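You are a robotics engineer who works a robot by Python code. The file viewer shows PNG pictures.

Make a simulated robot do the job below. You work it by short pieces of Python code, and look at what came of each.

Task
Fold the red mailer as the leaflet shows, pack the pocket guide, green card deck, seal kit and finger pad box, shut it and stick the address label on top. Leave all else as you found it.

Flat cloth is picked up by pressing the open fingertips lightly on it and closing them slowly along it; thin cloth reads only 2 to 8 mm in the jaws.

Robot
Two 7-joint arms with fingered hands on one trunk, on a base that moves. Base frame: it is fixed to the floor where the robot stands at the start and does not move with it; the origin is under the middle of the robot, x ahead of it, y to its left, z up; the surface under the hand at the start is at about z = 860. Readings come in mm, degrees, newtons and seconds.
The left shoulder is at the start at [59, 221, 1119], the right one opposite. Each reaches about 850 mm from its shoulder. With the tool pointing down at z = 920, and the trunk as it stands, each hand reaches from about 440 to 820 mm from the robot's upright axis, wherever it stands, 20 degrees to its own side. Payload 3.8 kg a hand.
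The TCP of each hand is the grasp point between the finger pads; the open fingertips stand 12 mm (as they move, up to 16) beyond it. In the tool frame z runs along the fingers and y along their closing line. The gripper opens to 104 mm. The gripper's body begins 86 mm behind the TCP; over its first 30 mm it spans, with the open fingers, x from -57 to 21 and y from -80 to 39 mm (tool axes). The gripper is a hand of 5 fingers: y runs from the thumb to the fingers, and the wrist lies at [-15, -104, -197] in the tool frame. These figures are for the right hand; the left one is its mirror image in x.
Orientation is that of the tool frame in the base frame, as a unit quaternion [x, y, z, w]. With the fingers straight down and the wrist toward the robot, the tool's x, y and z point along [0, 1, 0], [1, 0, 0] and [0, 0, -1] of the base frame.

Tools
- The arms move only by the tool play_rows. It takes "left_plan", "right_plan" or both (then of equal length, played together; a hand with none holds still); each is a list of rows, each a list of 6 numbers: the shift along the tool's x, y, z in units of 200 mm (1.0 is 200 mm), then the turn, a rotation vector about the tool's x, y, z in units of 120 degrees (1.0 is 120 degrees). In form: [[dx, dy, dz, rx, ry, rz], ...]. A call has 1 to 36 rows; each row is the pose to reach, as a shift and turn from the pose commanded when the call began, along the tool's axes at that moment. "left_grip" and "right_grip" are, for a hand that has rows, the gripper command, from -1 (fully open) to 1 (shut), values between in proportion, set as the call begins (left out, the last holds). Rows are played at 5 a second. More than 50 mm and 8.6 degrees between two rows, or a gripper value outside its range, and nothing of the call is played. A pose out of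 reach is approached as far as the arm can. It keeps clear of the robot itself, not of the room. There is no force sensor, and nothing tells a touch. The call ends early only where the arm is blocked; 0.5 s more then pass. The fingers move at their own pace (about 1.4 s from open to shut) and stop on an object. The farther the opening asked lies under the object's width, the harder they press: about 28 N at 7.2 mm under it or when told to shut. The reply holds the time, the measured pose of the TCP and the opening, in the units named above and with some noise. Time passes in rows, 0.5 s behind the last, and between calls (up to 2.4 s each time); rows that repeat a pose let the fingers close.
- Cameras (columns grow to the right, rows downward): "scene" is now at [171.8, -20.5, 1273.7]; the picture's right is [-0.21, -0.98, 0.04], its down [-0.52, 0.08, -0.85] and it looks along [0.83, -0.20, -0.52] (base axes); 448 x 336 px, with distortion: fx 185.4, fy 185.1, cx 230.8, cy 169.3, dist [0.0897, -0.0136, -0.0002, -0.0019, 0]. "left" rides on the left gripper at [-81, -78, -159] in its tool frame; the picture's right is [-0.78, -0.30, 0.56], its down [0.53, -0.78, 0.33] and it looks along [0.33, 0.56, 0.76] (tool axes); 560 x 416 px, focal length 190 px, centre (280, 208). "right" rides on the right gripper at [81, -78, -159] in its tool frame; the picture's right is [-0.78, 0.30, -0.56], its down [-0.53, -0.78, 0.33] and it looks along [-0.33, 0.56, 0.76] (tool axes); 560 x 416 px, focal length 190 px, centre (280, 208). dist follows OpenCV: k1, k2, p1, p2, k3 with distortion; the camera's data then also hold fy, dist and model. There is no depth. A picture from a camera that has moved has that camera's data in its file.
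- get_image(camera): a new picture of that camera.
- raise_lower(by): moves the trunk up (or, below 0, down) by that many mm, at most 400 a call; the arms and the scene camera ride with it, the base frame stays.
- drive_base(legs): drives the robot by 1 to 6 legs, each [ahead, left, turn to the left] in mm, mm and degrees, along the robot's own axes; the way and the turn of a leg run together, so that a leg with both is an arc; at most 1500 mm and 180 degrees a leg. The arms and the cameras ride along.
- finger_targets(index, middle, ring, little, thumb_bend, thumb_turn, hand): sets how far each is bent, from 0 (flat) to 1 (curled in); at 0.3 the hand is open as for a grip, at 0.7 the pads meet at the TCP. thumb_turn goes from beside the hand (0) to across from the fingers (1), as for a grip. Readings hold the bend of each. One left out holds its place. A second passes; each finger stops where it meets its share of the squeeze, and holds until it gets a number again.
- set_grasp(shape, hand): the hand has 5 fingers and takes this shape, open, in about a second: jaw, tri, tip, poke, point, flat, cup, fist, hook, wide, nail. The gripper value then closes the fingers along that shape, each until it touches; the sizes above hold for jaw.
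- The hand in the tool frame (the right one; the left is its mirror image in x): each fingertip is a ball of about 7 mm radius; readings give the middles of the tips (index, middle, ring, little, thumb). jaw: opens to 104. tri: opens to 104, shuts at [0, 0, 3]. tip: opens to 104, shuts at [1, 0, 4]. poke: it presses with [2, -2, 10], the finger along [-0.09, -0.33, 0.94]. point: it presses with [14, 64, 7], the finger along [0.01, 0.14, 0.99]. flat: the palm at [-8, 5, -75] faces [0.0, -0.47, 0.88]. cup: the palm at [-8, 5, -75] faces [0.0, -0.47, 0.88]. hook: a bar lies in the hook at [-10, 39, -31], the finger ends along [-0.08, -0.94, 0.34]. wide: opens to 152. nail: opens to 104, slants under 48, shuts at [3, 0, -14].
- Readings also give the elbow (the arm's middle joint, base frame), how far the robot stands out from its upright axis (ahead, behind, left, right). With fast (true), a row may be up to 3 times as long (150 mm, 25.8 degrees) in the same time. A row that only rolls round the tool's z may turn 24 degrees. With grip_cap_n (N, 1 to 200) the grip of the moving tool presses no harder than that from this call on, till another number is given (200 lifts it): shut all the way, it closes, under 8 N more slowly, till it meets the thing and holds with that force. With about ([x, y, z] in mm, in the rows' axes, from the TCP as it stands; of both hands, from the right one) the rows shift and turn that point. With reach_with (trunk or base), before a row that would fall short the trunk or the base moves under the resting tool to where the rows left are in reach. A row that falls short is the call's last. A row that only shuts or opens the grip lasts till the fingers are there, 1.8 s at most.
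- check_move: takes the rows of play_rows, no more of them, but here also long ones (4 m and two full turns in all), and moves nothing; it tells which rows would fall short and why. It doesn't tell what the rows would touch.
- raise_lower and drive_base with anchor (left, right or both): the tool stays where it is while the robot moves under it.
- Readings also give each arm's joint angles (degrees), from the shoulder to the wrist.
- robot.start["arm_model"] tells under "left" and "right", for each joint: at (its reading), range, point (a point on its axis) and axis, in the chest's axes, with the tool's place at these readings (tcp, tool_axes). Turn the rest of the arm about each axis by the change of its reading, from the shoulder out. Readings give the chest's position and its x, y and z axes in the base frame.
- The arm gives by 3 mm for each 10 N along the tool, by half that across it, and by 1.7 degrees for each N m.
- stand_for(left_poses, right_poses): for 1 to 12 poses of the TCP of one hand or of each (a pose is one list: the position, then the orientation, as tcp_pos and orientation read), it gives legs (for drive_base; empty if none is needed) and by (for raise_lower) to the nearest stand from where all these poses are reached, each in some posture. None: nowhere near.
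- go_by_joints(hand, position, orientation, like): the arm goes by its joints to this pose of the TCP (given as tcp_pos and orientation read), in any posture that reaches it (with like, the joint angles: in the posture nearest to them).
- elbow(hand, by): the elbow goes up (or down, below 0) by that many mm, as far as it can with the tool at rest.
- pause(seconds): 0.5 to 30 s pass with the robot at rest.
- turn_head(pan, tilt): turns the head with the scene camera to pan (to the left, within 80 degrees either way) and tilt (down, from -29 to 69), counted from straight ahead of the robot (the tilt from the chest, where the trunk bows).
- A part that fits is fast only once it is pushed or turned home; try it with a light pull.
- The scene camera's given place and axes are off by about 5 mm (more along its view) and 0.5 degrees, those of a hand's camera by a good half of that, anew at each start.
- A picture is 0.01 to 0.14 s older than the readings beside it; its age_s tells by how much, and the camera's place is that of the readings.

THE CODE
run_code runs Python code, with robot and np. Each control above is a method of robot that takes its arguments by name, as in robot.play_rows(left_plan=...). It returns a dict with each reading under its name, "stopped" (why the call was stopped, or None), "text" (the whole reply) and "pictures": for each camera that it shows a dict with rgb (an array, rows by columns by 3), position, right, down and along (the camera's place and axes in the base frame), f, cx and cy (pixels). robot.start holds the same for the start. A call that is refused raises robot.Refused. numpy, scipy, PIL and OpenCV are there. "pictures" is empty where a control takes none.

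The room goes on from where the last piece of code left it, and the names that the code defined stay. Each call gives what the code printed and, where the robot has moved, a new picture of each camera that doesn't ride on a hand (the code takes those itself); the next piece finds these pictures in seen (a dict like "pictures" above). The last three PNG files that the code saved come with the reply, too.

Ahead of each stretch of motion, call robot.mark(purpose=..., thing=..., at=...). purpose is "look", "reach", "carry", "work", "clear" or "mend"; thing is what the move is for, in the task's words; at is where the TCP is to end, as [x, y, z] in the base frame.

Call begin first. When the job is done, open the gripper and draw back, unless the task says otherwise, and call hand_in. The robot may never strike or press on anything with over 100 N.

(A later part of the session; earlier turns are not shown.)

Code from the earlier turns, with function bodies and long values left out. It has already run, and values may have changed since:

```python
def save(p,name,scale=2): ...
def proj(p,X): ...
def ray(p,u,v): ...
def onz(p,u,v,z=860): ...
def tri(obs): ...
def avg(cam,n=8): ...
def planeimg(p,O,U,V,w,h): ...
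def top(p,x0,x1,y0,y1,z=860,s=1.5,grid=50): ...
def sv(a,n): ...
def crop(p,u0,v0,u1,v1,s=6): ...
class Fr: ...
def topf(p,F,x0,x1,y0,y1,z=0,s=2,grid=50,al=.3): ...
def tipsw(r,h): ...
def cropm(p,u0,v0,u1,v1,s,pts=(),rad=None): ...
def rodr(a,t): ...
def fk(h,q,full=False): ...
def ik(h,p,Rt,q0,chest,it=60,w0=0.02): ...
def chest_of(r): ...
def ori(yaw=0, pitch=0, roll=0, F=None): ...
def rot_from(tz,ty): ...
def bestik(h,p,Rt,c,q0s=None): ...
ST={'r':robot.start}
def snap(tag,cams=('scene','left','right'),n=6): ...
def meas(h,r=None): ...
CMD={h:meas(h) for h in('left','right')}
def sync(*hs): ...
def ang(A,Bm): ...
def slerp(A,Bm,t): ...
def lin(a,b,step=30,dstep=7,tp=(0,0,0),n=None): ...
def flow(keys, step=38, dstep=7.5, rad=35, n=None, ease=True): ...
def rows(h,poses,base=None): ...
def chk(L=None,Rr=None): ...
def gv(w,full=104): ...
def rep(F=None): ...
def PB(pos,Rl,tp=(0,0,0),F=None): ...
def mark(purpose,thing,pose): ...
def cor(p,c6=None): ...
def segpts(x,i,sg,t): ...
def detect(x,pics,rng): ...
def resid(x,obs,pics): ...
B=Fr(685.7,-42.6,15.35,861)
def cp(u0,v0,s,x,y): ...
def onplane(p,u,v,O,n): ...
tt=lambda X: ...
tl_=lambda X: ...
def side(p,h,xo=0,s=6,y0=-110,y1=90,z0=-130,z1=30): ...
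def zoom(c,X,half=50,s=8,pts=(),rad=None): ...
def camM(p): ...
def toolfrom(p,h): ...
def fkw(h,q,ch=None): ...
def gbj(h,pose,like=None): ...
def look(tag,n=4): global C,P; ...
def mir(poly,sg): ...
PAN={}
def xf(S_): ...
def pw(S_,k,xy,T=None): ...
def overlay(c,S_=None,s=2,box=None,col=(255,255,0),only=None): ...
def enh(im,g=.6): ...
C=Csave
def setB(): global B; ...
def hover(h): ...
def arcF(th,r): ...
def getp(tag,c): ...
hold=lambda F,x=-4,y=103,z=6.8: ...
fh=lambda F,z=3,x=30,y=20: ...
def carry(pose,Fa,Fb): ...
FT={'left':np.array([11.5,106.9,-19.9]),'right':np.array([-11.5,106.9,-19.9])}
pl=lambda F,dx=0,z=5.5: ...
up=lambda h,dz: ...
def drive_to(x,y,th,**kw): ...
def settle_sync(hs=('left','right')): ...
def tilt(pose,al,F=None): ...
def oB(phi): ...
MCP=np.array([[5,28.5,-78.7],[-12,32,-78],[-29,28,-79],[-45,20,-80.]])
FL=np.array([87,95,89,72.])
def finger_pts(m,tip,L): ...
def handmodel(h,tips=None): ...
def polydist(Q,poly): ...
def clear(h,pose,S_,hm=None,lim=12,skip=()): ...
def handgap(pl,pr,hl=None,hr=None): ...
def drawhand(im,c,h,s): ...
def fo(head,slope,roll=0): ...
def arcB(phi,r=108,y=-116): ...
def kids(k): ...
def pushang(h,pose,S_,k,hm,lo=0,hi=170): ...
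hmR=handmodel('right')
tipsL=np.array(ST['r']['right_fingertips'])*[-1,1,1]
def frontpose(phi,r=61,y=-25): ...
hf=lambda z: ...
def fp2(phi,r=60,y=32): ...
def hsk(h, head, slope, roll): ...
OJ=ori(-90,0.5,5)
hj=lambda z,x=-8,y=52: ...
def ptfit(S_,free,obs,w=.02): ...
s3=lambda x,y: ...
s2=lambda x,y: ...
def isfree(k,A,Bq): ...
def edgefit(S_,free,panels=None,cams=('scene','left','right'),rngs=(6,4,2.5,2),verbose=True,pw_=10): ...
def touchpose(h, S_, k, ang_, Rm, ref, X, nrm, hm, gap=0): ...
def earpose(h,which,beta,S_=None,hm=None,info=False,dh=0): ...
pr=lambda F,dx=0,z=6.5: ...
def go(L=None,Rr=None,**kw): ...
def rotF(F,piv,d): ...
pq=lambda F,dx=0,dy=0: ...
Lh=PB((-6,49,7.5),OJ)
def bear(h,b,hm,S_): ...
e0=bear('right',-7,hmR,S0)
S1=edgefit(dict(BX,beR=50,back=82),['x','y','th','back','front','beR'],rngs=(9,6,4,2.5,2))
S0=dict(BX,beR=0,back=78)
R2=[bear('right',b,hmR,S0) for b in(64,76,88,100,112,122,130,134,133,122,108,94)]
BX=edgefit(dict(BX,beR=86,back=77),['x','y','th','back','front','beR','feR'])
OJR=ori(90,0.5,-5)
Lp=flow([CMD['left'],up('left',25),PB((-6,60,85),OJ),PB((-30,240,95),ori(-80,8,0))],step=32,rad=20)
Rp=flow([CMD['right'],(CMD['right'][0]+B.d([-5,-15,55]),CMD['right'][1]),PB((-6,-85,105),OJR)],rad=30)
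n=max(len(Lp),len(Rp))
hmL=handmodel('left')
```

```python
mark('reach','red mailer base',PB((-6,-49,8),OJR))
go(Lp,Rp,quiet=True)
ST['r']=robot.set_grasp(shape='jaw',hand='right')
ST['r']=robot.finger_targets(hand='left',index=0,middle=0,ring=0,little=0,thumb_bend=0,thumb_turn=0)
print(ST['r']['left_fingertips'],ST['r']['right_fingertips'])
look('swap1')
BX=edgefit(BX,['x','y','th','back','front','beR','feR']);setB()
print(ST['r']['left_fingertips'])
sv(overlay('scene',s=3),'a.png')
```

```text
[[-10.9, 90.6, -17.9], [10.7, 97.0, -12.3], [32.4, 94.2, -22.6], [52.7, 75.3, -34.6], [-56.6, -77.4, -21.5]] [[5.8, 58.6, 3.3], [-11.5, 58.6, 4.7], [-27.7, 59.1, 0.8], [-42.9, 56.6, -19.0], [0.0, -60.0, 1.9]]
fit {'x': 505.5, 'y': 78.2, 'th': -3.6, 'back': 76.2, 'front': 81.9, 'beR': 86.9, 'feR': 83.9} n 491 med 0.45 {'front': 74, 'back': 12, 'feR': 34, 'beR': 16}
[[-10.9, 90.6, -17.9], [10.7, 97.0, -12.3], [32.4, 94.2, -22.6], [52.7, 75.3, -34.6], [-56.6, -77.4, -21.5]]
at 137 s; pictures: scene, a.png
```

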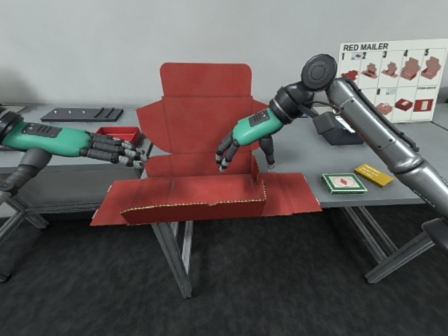

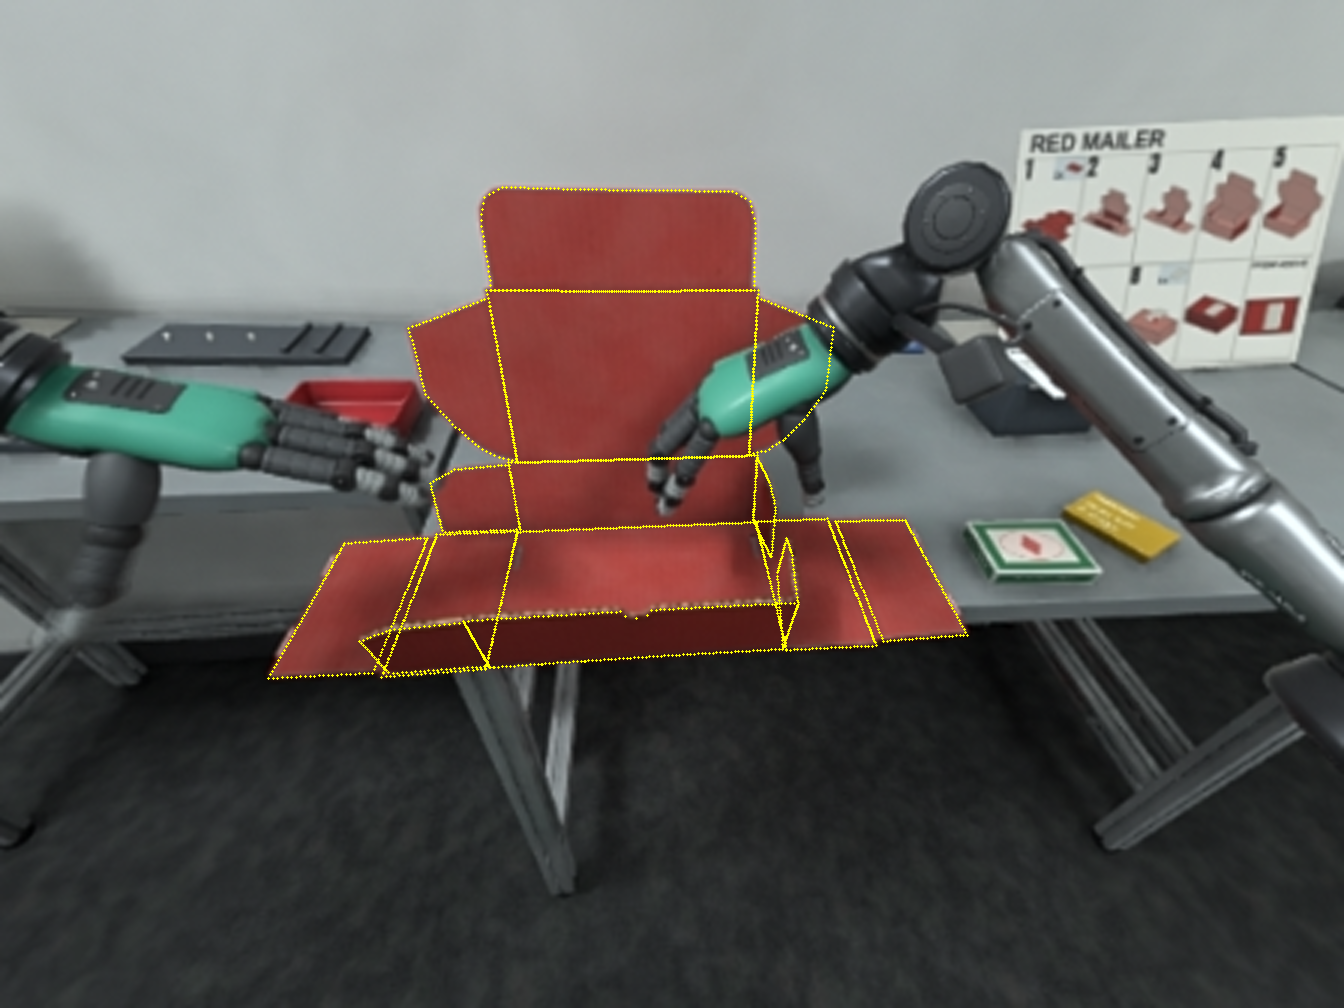

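```python
hmL=handmodel('left',tipsL); hmF={'left':hmL,'right':hmR}
tipsJ=np.array([[6.1,48.9,4.0],[-10.8,48.9,3.5],[-26.8,49.5,0.7],[-44.3,50.4,-16.1],[0.1,-49.7,3.3]]);hmJR=handmodel('right',tipsJ)
hr=lambda z,x=-6,y=-49: PB((x,y,z),OJR)
S0=dict(BX,feL=0,beL=0)
e0=earpose('left','f',-13,S0,hmL)
Lp=flow([CMD['left'],PB((-125,165,100),hsk('left',70,27,0),FT['left']),PB((-128,158,30),hsk('left',68,26,0),FT['left']),e0],rad=25,step=30)
Rp=flow([CMD['right'],hr(98,-6,-52),hr(60),hr(18)],n=len(Lp)-3,rad=12)+[hr(z) for z in(13,9.5,7.5)]
print([clear('left',p,BX,hmL,6) for p in Lp]);print([clear('right',p,BX,hmJR,6) for p in Rp[:-3]])
mark('reach','red mailer left front ear',e0)
go(Lp,Rp,rg=gv(84))
print(ST['r']['left_fingertips'])
look('hold3')
BX=edgefit(BX,['x','y','th','back','front','beR','feR']);setB()
sv(overlay('scene',s=3),'a.png')
```

```text
[{}, {}, {}, {}, {}, {}, {}, {}, {}, {'feL': ('little3', 5)}]
[{}, {}, {}, {}, {}, {}, {'base': ('thumb3', 5)}]
left tcp [-161.8  239.5  -30.3] err [ 1.2 -0.1  1.6] ang 0.3 w 167.7 q [ 45 103 -65 129 144 -31 -86] el [-460.  507.  300.]
    tips [[-140.3, 154.6, 18.0], [-114.8, 153.7, 15.7], [-100.5, 170.0, 18.0], [-88.8, 199.9, 24.9], [-285.6, 261.5, 43.9]] bend [0.0, 0.0, 0.01, 0.0, 0.03, 0.0]
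right tcp [ -8.8 -47.8  13.7] err [-2.8  1.2  6.2] ang 0.1 w 85.0 q [ 60  32 -47  98  80 -79 -43] el [-242. -368.  112.]
    tips [[-14.9, 1.4, 8.7], [2.3, 2.2, 11.2], [19.1, 1.8, 16.7], [32.5, 1.9, 32.9], [-8.4, -97.8, 10.9]] bend [0.38, 0.37, 0.38, 0.38, 0.37, 0.98]
t 140.5 stopped None chest [15.7, 105.1, 1127.1]
[[-11.6, 96.2, -24.6], [11.7, 105.6, -19.6], [31.1, 96.8, -24.3], [53.1, 75.9, -36.9], [-106.4, -45.4, -89.1]]
fit {'x': 507.9, 'y': 78.0, 'th': -3.3, 'back': 76.7, 'front': 83.4, 'beR': 83.7, 'feR': 87.4} n 450 med 0.28 {'front': 84, 'back': 3, 'feR': 15, 'beR': 6}
at 141 s; pictures: scene, a.png
```

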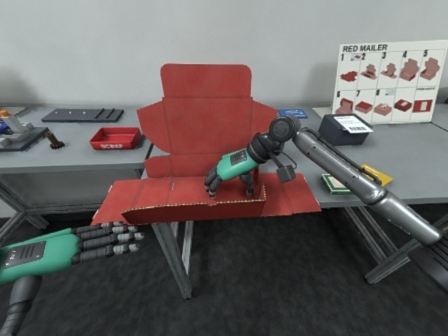

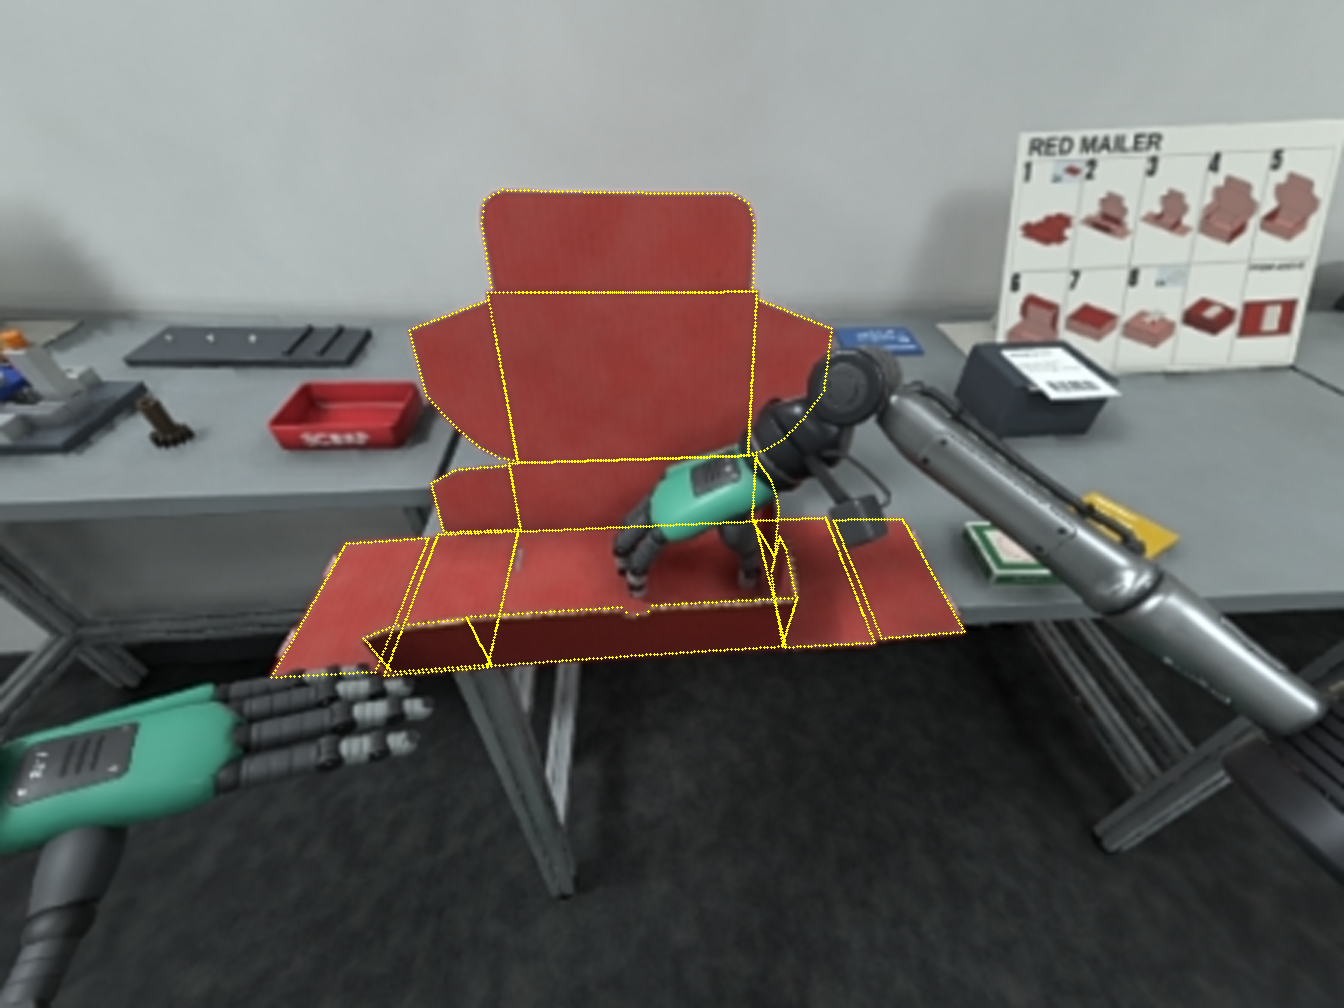

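```python
S0=dict(BX,feL=0,beL=0,front=87,back=77.5)
L1=[earpose('left','f',b,S0,hmL) for b in(-7,1,10,20,30,40,50,60,70,80,90,100,110,120,128,134,135,133,123,112,102,94)]
mark('work','red mailer left front ear',L1[15])
go(L1+[(L1[-1][0]+B.d([0,14,0]),L1[-1][1])],None)
look('ear6')
BX=edgefit(dict(BX,feL=86),['x','y','th','back','front','feL']);setB()
sv(overlay('scene',s=3),'a.png');sv(overlay('left'),'b.png')
```

```text
left tcp [-100.2  213.4   25.1] err [0.4 0.5 1.2] ang 0.5 w 168.0 q [ 54  72 -53  98 133 -73 -31] el [-354.  485.  193.]
    tips [[-38.3, 139.8, 58.9], [-24.3, 138.3, 38.6], [-12.9, 155.2, 24.8], [-4.3, 186.3, 20.5], [-144.7, 247.5, 159.9]] bend [0.0, 0.0, 0.0, 0.0, 0.03, 0.0]
right tcp [-11.6 -47.7  14.1] err [-3.   1.3  6.6] ang 0.2 w 81.4 q [ 60  32 -47  98  80 -79 -43] el [-246. -366.  112.]
    tips [[-17.1, -0.7, 10.1], [-0.2, 0.3, 11.1], [16.4, 1.9, 17.3], [29.9, 1.8, 33.5], [-10.5, -96.0, 10.4]] bend [0.39, 0.38, 0.38, 0.38, 0.4, 0.99]
t 145.7 stopped None chest [15.7, 105.1, 1127.1]
fit {'x': 506.6, 'y': 78.0, 'th': -3.2, 'back': 76.3, 'front': 82.5, 'feL': 81.5} n 387 med 0.34 {'front': 55, 'back': 4, 'feL': 29}
at 146 s; pictures: scene, a.png, b.png
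```

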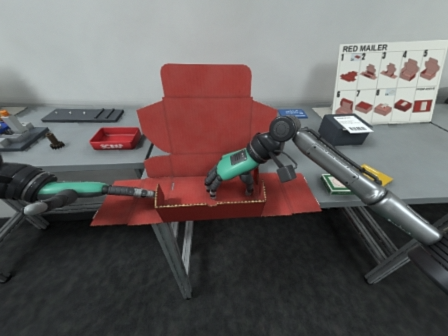

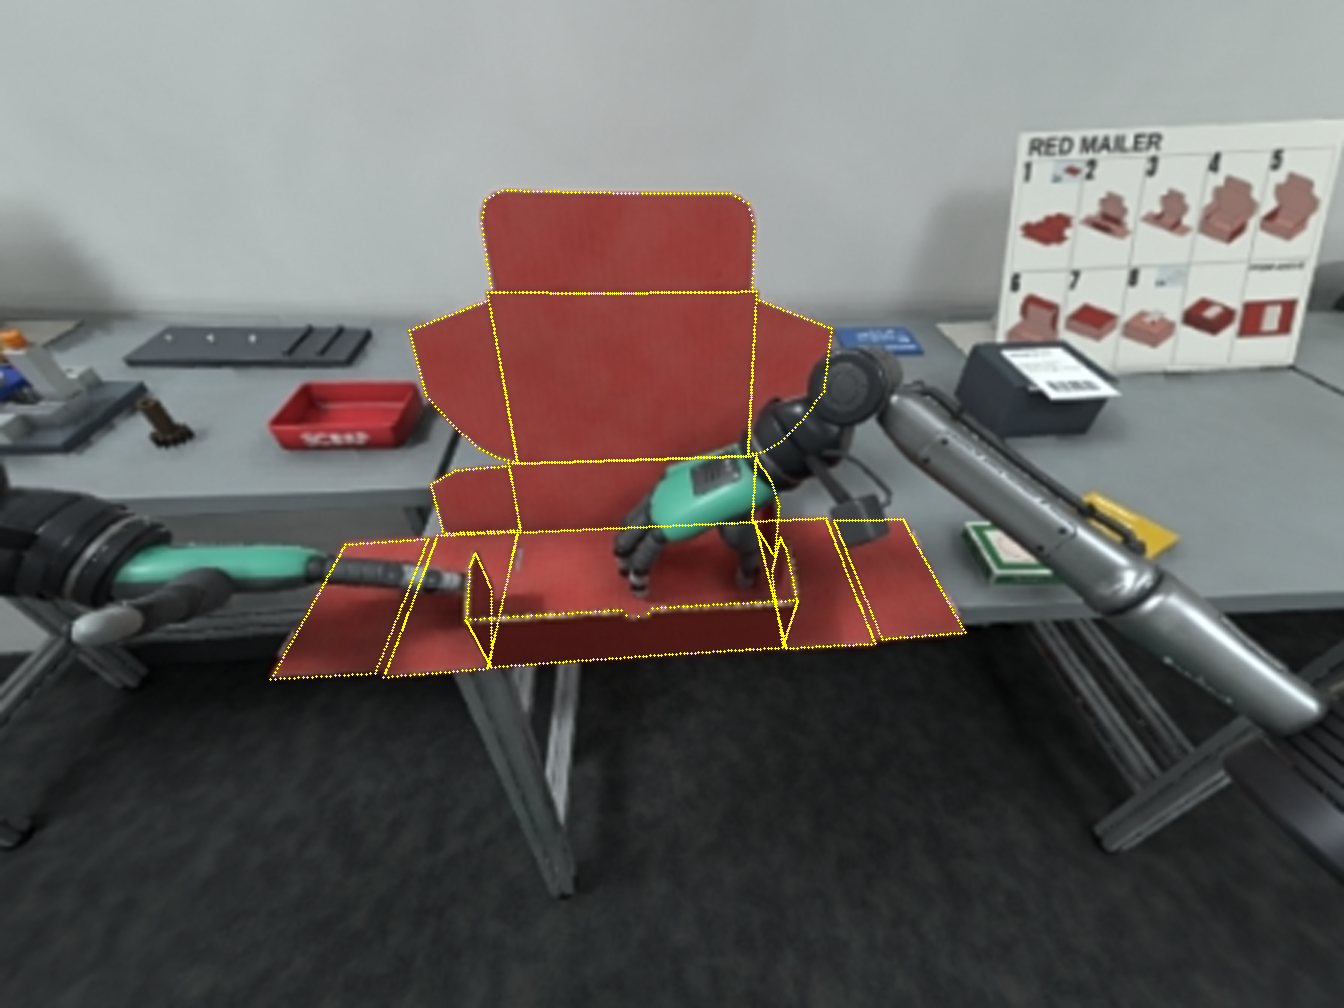

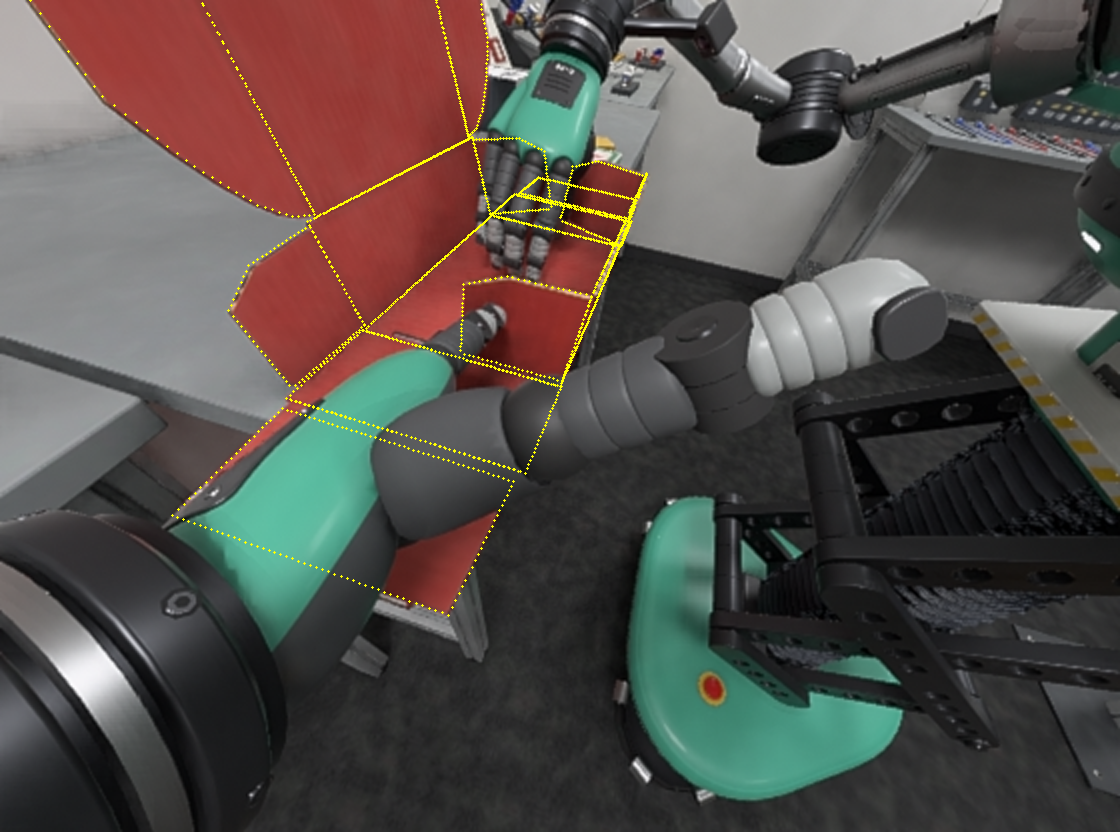

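```python
S0=dict(BX,beL=0,back=77.5)
e0=bear('left',-7,hmL,S0)
L1=flow([CMD['left'],PB((20,200,32),hsk('left',76,27,28),FT['left']),PB((112,222,26),hsk('left',75,26,15),FT['left']),e0],step=32,rad=14)
print([clear('left',p,BX,hmL,5) for p in L1])
L2=[bear('left',b,hmL,S0) for b in(0,7,17,28,40,52,64,76,88,100,112,122,130,135,134,122,108,94)]
mark('work','red mailer left back ear',L2[13])
go(L1+L2+[(L2[-1][0]+B.d([0,14,0]),L2[-1][1])],None)
look('ear7')
BX=edgefit(dict(BX,beL=86),['x','y','th','back','front','feL','beL']);setB()
sv(overlay('scene',s=3),'a.png');sv(overlay('left'),'b.png')
```

```text
[{}, {}, {}, {}, {}, {}, {}, {}, {}, {}]
left tcp [-69.8 192.9  49.1] err [-1.7  0.5  1.5] ang 0.4 w 167.8 q [ 59  69 -56  95 135 -70 -11] el [-338.  483.  186.]
    tips [[11.2, 136.8, 64.6], [26.1, 138.8, 43.9], [27.7, 156.1, 28.2], [25.8, 188.1, 20.9], [-87.2, 224.1, 190.7]] bend [0.0, 0.0, 0.0, 0.0, 0.02, 0.0]
right tcp [-10.3 -47.6  14. ] err [-2.9  1.3  6.5] ang 0.1 w 81.4 q [ 60  32 -47  98  80 -79 -43] el [-245. -362.  110.]
    tips [[-15.7, -0.6, 9.9], [1.2, 0.4, 10.9], [17.8, 2.0, 17.1], [31.2, 1.9, 33.3], [-9.3, -95.9, 10.4]] bend [0.39, 0.38, 0.38, 0.38, 0.4, 0.99]
t 152.6 stopped None chest [16.9, 105.3, 1124.0]
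fit {'x': 506.5, 'y': 77.8, 'th': -3.1, 'back': 71.8, 'front': 82.4, 'feL': 81.8, 'beL': 84.8} n 366 med 0.39 {'front': 58, 'back': 15, 'feL': 19, 'beL': 36}
at 153 s; pictures: scene, a.png, b.png
```

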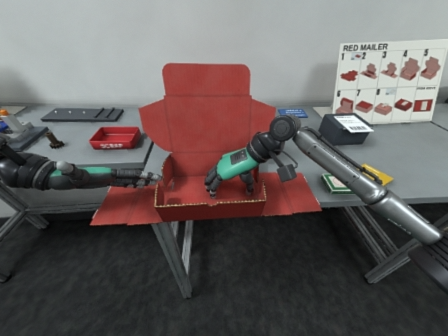

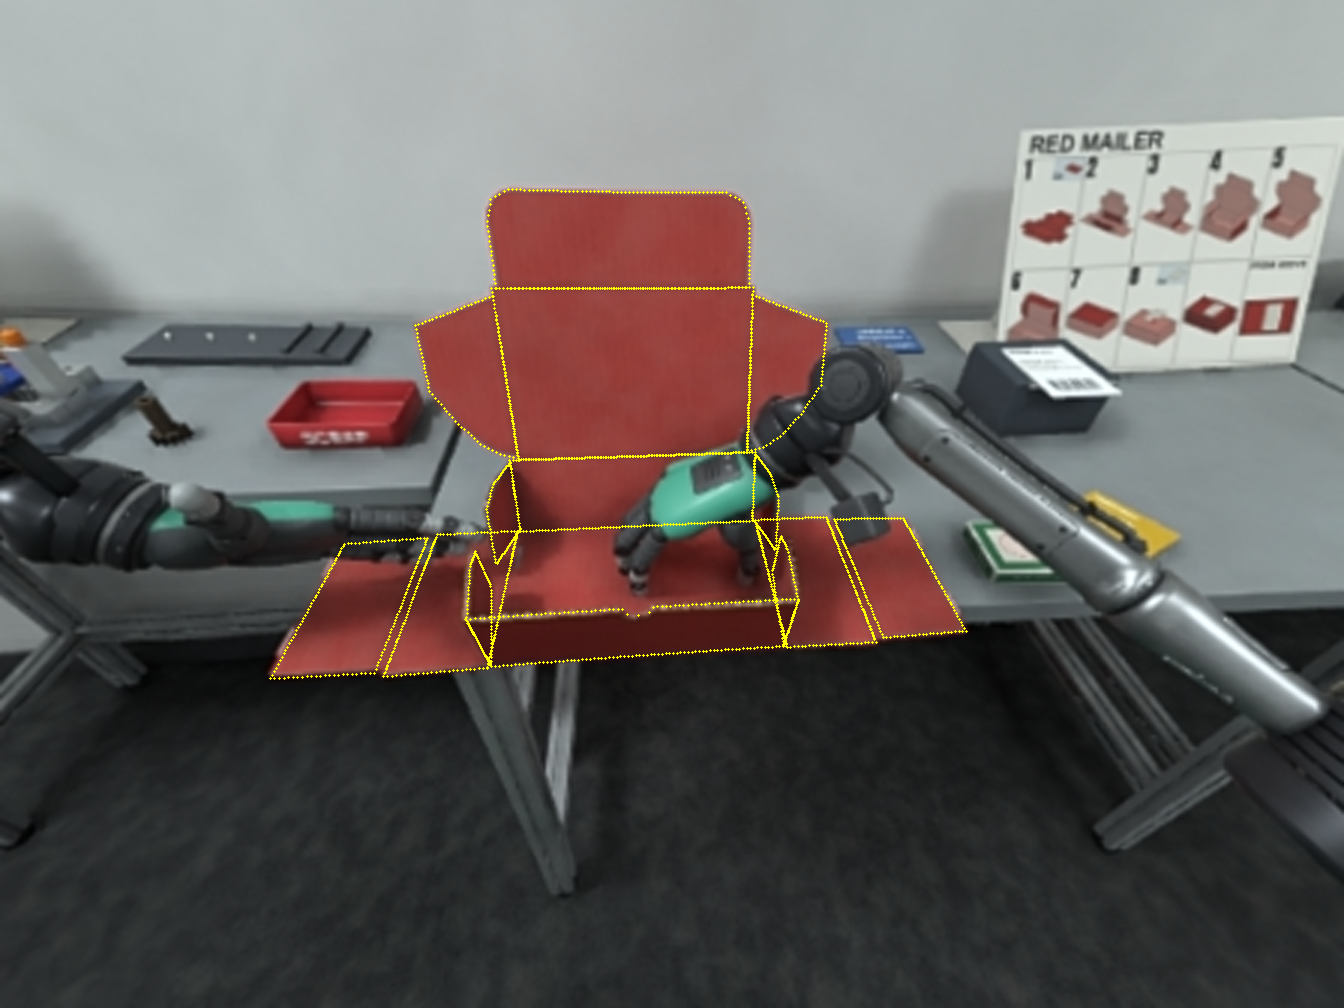

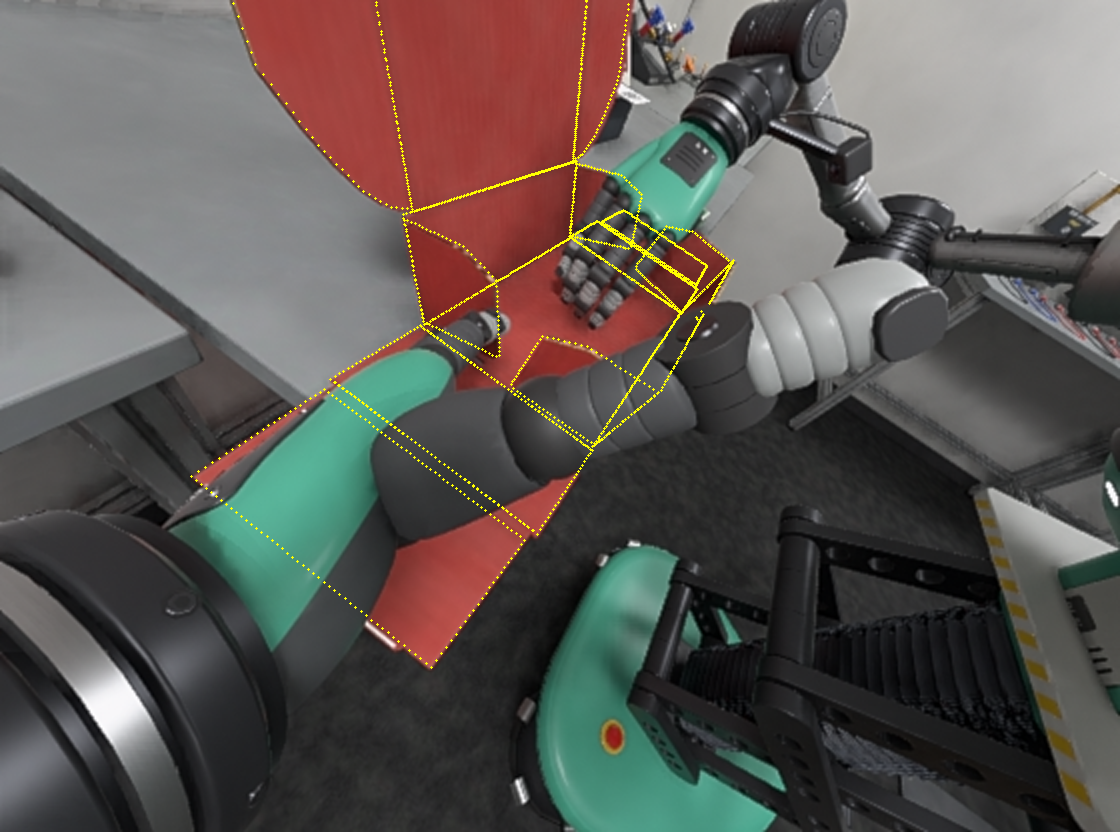

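```python
import inspect
look('resume'); rep()
save(C['scene'],'s.png',3); save(C['left'],'l.png',2); save(C['right'],'r.png',2)
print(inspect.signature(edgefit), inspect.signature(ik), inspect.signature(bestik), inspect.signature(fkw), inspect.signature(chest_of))
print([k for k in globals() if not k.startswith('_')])
```

```text
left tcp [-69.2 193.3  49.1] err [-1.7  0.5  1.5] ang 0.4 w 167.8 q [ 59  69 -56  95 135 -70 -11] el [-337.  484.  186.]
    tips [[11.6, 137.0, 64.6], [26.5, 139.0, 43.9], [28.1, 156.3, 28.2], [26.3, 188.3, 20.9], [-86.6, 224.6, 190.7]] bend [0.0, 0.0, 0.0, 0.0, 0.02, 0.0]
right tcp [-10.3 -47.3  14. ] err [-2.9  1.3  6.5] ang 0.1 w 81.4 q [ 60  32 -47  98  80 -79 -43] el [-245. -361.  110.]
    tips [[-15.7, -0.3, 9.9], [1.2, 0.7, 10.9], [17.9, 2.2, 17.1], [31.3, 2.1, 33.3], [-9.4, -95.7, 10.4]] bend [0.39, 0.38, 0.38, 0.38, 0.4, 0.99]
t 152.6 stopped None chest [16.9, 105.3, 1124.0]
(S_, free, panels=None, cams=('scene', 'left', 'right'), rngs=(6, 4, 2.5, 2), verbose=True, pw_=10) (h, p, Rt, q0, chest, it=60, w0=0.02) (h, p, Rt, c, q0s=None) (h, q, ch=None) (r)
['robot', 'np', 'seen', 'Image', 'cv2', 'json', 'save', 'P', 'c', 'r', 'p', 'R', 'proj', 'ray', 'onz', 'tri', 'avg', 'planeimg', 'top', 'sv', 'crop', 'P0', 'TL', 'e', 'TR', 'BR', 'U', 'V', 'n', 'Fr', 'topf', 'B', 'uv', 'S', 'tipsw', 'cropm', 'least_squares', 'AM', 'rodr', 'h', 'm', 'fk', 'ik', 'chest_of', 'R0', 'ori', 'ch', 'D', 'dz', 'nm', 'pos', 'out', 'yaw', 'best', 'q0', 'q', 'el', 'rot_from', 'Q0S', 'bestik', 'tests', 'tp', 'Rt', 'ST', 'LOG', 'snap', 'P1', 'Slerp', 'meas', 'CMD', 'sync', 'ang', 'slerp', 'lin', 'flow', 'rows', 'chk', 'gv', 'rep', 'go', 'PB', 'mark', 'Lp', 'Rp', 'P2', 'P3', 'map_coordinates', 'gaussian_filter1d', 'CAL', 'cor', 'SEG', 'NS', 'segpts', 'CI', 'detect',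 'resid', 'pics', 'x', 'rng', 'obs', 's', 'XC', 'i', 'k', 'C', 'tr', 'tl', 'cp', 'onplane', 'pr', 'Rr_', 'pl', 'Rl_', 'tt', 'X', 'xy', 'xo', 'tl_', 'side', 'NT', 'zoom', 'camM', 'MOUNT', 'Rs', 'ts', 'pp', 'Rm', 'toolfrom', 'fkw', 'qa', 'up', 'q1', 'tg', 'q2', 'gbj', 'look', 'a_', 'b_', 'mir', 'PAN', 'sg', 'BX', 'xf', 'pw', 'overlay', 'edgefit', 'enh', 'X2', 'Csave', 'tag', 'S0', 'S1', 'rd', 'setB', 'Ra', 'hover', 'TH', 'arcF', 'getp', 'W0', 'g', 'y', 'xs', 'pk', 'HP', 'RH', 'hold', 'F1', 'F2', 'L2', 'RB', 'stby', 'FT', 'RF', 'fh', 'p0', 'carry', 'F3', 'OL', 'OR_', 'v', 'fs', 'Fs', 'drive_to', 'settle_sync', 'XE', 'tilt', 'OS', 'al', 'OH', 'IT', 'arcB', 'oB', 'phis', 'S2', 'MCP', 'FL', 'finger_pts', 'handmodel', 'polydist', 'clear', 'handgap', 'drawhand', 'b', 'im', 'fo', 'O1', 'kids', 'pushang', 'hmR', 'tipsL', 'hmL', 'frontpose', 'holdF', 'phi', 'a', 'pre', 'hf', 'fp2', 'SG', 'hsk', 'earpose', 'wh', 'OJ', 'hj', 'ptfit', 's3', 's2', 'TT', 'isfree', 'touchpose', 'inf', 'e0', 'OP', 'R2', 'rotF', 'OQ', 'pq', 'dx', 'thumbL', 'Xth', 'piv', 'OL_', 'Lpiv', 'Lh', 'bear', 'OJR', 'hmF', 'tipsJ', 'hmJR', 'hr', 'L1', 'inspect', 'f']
at 153 s; pictures: s.png, l.png, r.png
```

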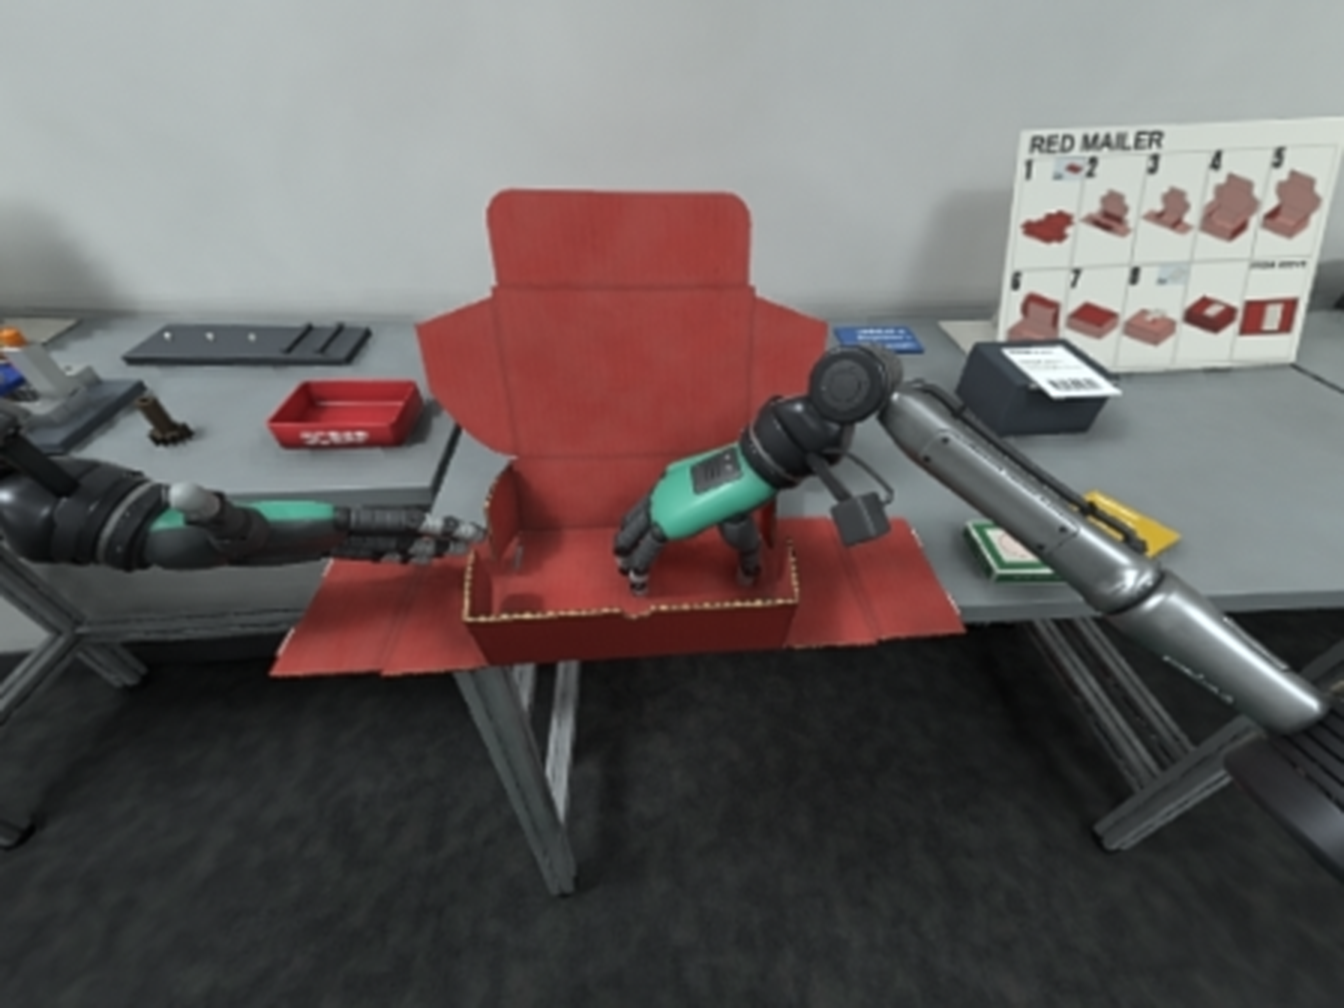

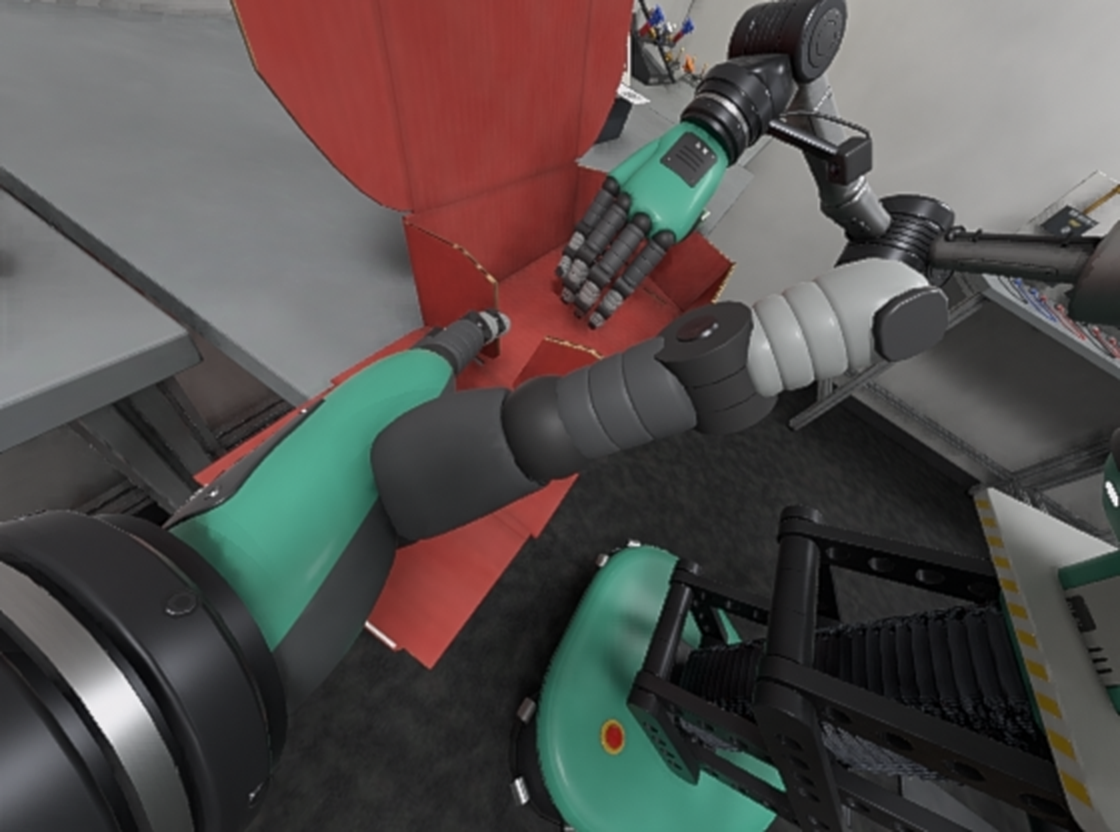

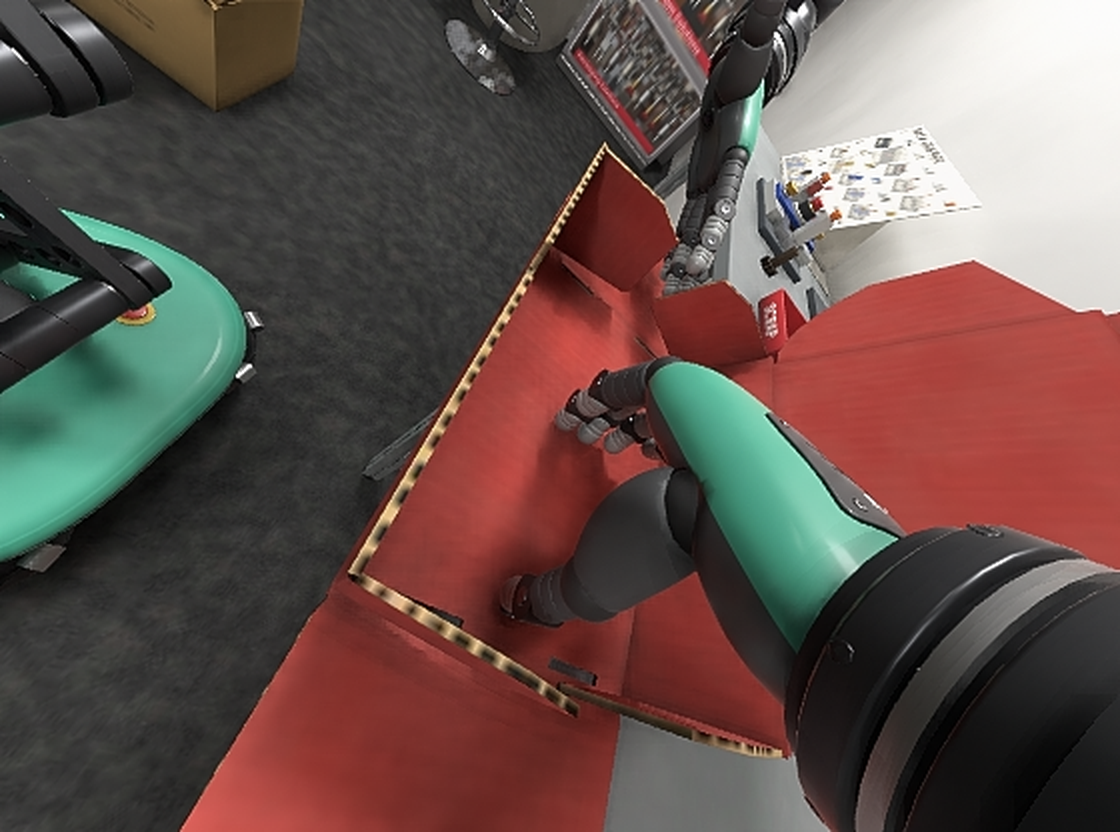

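```python
def jawtips(h,w):
    t=w/104; a=np.array([[6,7,4],[-11,7,4],[-27,8,0],[-42,10,-12],[0,-8,3.]]); b=np.array([[6,59,3],[-11,59,4],[-28,60,0],[-43,57,-19],[0,-60,2.]])
    X=a+(b-a)*t
    return X*np.array([1 if h=='right' else -1,1,1])
def hmj(h,w): return handmodel(h,jawtips(h,w))
W=54; hm54=hmj('left',W); tp54=jawtips('left',W)[1]
print(finger_pts(MCP[1],jawtips('right',W)[1],FL[1]))
def trace(h,poses,q0=None,ch=None,every=1,F=None):
    q=np.array(ST['r'][h+'_joint angles']) if q0 is None else q0; ch=ch or chest_of(ST['r'])
    for i,p in enumerate(poses):
        q,e,el=ik(h,p[0],p[1],q,ch,it=25)
        if i%every==0 or i==len(poses)-1: print(i,(F or B).l(p[0]).round(),q.round().astype(int),'e %.1f'%e,'el',(F or B).l(el).round())
    return q
def sidepose(h,phi,r,yaw,pitch,x=1,w=W,roll=0):
    # middle fingertip r along the flat flap at angle phi, hand just touching its underside
    sg=1 if h=='left' else -1; k='siL' if h=='left' else 'siR'; s=k[-1]
    S_=dict(BX,**{'so'+s:phi,'st'+s:0,k:0}); Rm=B.R@ori(-sg*yaw,pitch,-sg*roll)
    X=pw(S_,k,np.array([x,sg*(120.5+r)])); nrm=-xf(S_)[k][0][:,2]
    Xs,rr,nm=hmj(h,w); tp=jawtips(h,w)[1]; p=X-Rm@tp; T=xf(S_)
    for d in np.arange(90,-10,-.5):
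        best=(9e9,)
        for kk in('so'+s,'st'+s,k):
            Q=(p+nrm*d+Xs@Rm.T-T[kk][1])@T[kk][0]; dd=polydist(Q,PAN[kk][3])-rr-.5; i=np.argmin(dd)
            if dd[i]<best[0]: best=(dd[i],kk,nm[i],Q[i,:2].round().tolist())
        if best[0]<0: return (p+nrm*d,Rm),best[1:]
KS=[]
for phi,r,yaw,pitch in[(0,122,70,45),(10,117,72,44),(20,113,75,42),(30,110,78,39),(45,110,82,35),(60,114,86,30),(75,119,90,25),(90,124,90,21)]:
    ps,inf=sidepose('left',phi,r,yaw,pitch); KS.append(ps)
    print(phi,B.l(ps[0]).round(),'tip',B.l(ps[0]+ps[1]@tp54).round(),inf,clear('left',ps,dict(BX,soL=phi),hm54,25,skip=('soL','stL','siL')))
q=trace('left',lin(CMD['left'],KS[0])+KS[1:])
```

```text
[array([-12.,  32., -78.]), array([-11.5,  55.4, -33.9]), array([-11.1,  47.7,  -8. ]), array([-11.,  34.,   4.])]
0 [-18. 264. -80.] tip [  1. 243. -59.] ('siL', 'middle1', [-10.0, 276.0]) {}
10 [-18. 268. -52.] tip [  1. 245. -31.] ('siL', 'middle1', [-9.0, 279.0]) {}
20 [-17. 267. -24.] tip [  1. 243.  -5.] ('siL', 'middle1', [-5.0, 275.0]) {}
30 [-16. 264.  -0.] tip [  1. 238.  18.] ('siL', 'middle1', [0.0, 258.0]) {}
45 [-14. 254.  36.] tip [  1. 226.  52.] ('siL', 'middle1', [1.0, 264.0]) {}
60 [-12. 236.  71.] tip [  1. 205.  84.] ('siL', 'middle1', [2.0, 272.0]) {}
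75 [-10. 207. 100.] tip [  1. 174. 110.] ('siL', 'middle2', [1.0, 274.0]) {}
90 [-10. 172. 117.] tip [  1. 139. 126.] ('siL', 'middle2', [1.0, 261.0]) {}
0 [-63. 199.  36.] [ 49  68 -45  95 131 -70 -16] e 0.0 el [-345.  482.  169.]
1 [-59. 206.  24.] [ 39  65 -34  95 128 -70 -22] e 0.0 el [-354.  478.  149.]
2 [-54. 212.  13.] [ 31  61 -23  94 124 -70 -27] e 0.0 el [-365.  471.  126.]
3 [-50. 219.   1.] [ 24  56 -14  94 119 -72 -33] e 0.0 el [-374.  459.  101.]
4 [-45. 225. -10.] [ 20  51  -8  93 115 -74 -39] e 0.0 el [-382.  445.   79.]
5 [-41. 232. -22.] [ 17  46  -3  92 113 -76 -47] e 0.0 el [-388.  431.   61.]
6 [-36. 238. -34.] [ 16  42   1  90 111 -77 -55] e 0.0 el [-393.  418.   47.]
7 [-32. 245. -45.] [ 15  39   4  88 110 -79 -63] e 0.0 el [-396.  406.   35.]
8 [-27. 251. -57.] [ 14  36   7  85 110 -80 -72] e 0.0 el [-397.  395.   26.]
9 [-23. 258. -68.] [ 15  33   9  81 111 -82 -80] e 0.0 el [-395.  385.   19.]
10 [-18. 264. -80.] [ 16  31  10  77 111 -84 -90] e 0.0 el [-391.  375.   14.]
11 [-18. 268. -52.] [ 17  33  10  80 112 -86 -86] e 0.0 el [-386.  386.   22.]
12 [-17. 267. -24.] [ 20  37   8  82 113 -87 -82] e 0.0 el [-377.  398.   34.]
13 [-16. 264.  -0.] [ 23  40   4  83 114 -88 -78] e 0.0 el [-366.  411.   49.]
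14 [-14. 254.  36.] [ 29  45  -1  86 115 -89 -73] e 0.0 el [-348.  425.   70.]
15 [-12. 236.  71.] [ 38  48  -9  88 115 -89 -68] e 0.0 el [-326.  434.   95.]
16 [-10. 207. 100.] [ 48  49 -18  90 115 -90 -63] e 0.0 el [-300.  434.  119.]
17 [-10. 172. 117.] [ 55  49 -25  94 113 -87 -56] e 0.0 el [-284.  431.  134.]
at 153 s; pictures: none, as the robot has not moved
```

```python
def rollpose(h,psi,r,pitch,w=W,x=1,so=90,yaw=90,roll=0):
    sg=1 if h=='left' else -1; k='siL' if h=='left' else 'siR'; s=k[-1]
    S_=dict(BX,**{'so'+s:so,'st'+s:psi/2,k:psi/2}); Rm=B.R@ori(-sg*yaw,pitch,-sg*roll)
    X=pw(S_,k,np.array([x,sg*(203.5+r)])); nrm=-xf(S_)[k][0][:,2]
    Xs,rr,nm=hmj(h,w); tp=jawtips(h,w)[1]; p=X-Rm@tp; T=xf(S_); fm=np.array([not n.startswith('thumb') for n in nm])
    for d in np.arange(40,-10,-.5):
        Q=(p+nrm*d+Xs@Rm.T-T[k][1])@T[k][0]; dd=np.where(fm,polydist(Q,PAN[k][3])-rr-.5,99); i=np.argmin(dd)
        if dd[i]<0: return (p+nrm*d,Rm),(nm[i],Q[i,:2].round().tolist()),S_
for psi,r,pitch,w in[(0,42,21,54),(20,44,21,54),(40,46,21,54),(60,47,21,54),(80,47,21,54),(95,48,20,54),(110,50,18,54),(125,54,15,54),(140,60,12,54),(150,56,11,40),(165,50,9,26),(180,47,8,10)]:
    ps,inf,S_=rollpose('left',psi,r,pitch,w); S_.update(beL=90,feL=90)
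    print(psi,B.l(ps[0]).round(),'tip',B.l(ps[0]+ps[1]@jawtips('left',w)[1]).round(),'thumb',B.l(ps[0]+ps[1]@jawtips('left',w)[4]).round(),inf,clear('left',ps,S_,hmj('left',w),14,skip=('siL',)),handgap(ps,meas('right'),hmj('left',w),hmJR), clear('right',meas('right'),S_,hmJR,25).get('siL'))
```

```text
0 [-10. 172. 118.] tip [  1. 139. 127.] thumb [-10. 204. 103.] ('middle2', [1.0, 262.0]) {} ('middle3', 'middle1', 129) None
20 [-10. 149. 122.] tip [  1. 116. 130.] thumb [-10. 181. 107.] ('middle2', [1.0, 266.0]) {} ('middle3', 'middle1', 112) None
40 [-10. 129. 117.] tip [  1.  96. 126.] thumb [-10. 161. 102.] ('middle3', [1.0, 250.0]) {} ('middle3', 'middle1', 93) None
60 [-10. 114. 107.] tip [  1.  81. 115.] thumb [-10. 146.  92.] ('middle3', [1.0, 251.0]) {} ('middle3', 'middle1', 75) None
80 [-10. 104.  92.] tip [  1.  71. 101.] thumb [-10. 136.  77.] ('middle3', [1.0, 250.0]) {'feL': ('thumb3', 11), 'soL': ('thumb3', 6), 'stL': ('thumb3', 6)} ('middle3', 'middle1', 58) None
95 [-10. 100.  79.] tip [ 1. 66. 87.] thumb [-10. 132.  65.] ('middle3', [1.0, 252.0]) {'feL': ('thumb3', 4), 'soL': ('thumb3', 1), 'stL': ('thumb3', 5)} ('middle3', 'middle1', 46) None
110 [-10.  98.  66.] tip [ 1. 64. 73.] thumb [-10. 130.  53.] ('middle3', [1.0, 254.0]) {'feL': ('thumb3', 3), 'soL': ('thumb3', 0), 'stL': ('thumb2', 4)} ('middle3', 'middle1', 37) ('middle1', 22)
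125 [-10.  98.  52.] tip [ 1. 64. 57.] thumb [-10. 131.  41.] ('middle3', [1.0, 258.0]) {'feL': ('thumb3', 4), 'soL': ('thumb3', 1), 'stL': ('thumb2', 7)} ('middle2', 'middle1', 28) None
140 [-10. 102.  36.] tip [ 1. 68. 40.] thumb [-10. 136.  27.] ('middle3', [1.0, 264.0]) {'feL': ('thumb3', 8), 'soL': ('thumb3', 5), 'stL': ('thumb1', 8)} ('middle2', 'middle1', 27) None
150 [-10. 104.  34.] tip [ 1. 77. 35.] thumb [-10. 131.  26.] ('middle3', [1.0, 260.0]) {'feL': ('thumb3', 4), 'soL': ('thumb3', 1), 'stL': ('thumb1', 6)} ('middle2', 'middle1', 32) None
165 [-10. 112.  33.] tip [ 1. 91. 32.] thumb [-10. 132.  27.] ('middle3', [1.0, 254.0]) {'feL': ('thumb3', 5), 'soL': ('thumb3', 2), 'stL': ('thumb1', 9)} ('middle1', 'middle1', 42) None
180 [-10. 116.  33.] tip [  1. 104.  30.] thumb [-10. 128.  28.] ('index3', [-16.0, 250.0]) {'feL': ('thumb3', 1), 'beL': ('little3', 7), 'soL': ('thumb3', -2), 'stL': ('thumb1', 9)} ('middle1', 'middle1', 50) None
at 153 s; pictures: none, as the robot has not moved
```

```python
O50=ori(-70,50,0)
k2=PB((-30,338,-25),O50); k3=PB((-26,305,-92),O50)
k1=(B.w((-62,285,62)),slerp(CMD['left'][1],k2[1],.35))
L1=flow([CMD['left'],k1,k2],step=42,dstep=8,rad=45)
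for p in L1: print(B.l(p[0]).round(),clear('left',p,BX,hmL,15),clear('left',p,BX,hm54,15))
KS=[sidepose('left',phi,r,yaw,pitch)[0] for phi,r,yaw,pitch in[(0,118,70,50),(10,114,72,48),(20,111,75,44),(30,110,78,40),(45,110,82,35),(60,114,86,30),(75,119,90,25),(90,124,90,21)]]
k4=(KS[0][0]+[0,0,-14],KS[0][1])
print(B.l(k4[0]))
L2=flow([k2,k3,k4,KS[0]],step=30,rad=20)
for p in L2: print(B.l(p[0]).round(),clear('left',p,BX,hm54,15))
chk(L1+L2+KS[1:])
```

```text
[-67. 205.  50.] {} {'siL': ('little3', 15)}
[-65. 228.  53.] {} {}
[-64. 256.  57.] {} {}
[-61. 279.  57.] {} {}
[-57. 293.  49.] {} {}
[-52. 301.  35.] {} {}
[-47. 310.  21.] {} {}
[-42. 318.   7.] {} {}
[-37. 327.  -7.] {} {}
[-32. 334. -19.] {} {}
[-30. 338. -25.] {} {}
[-17.7 258.2 -92.7]
[-29. 333. -36.] {}
[-28. 322. -57.] {}
[-26. 309. -81.] {}
[-22. 285. -92.] {}
[-18. 262. -89.] {'siL': ('middle1', 11)}
[-18. 258. -79.] {'siL': ('middle1', 0)}
CHECK every row is in reach
left fingertips at the last pose, as now bent (base frame): [[488.0, 170.0, 1035.0], [510.0, 158.0, 1037.0], [533.0, 166.0, 1036.0], [554.0, 190.0, 1040.0], [401.0, 331.0, 1045.0]]
at 153 s; pictures: scene
```

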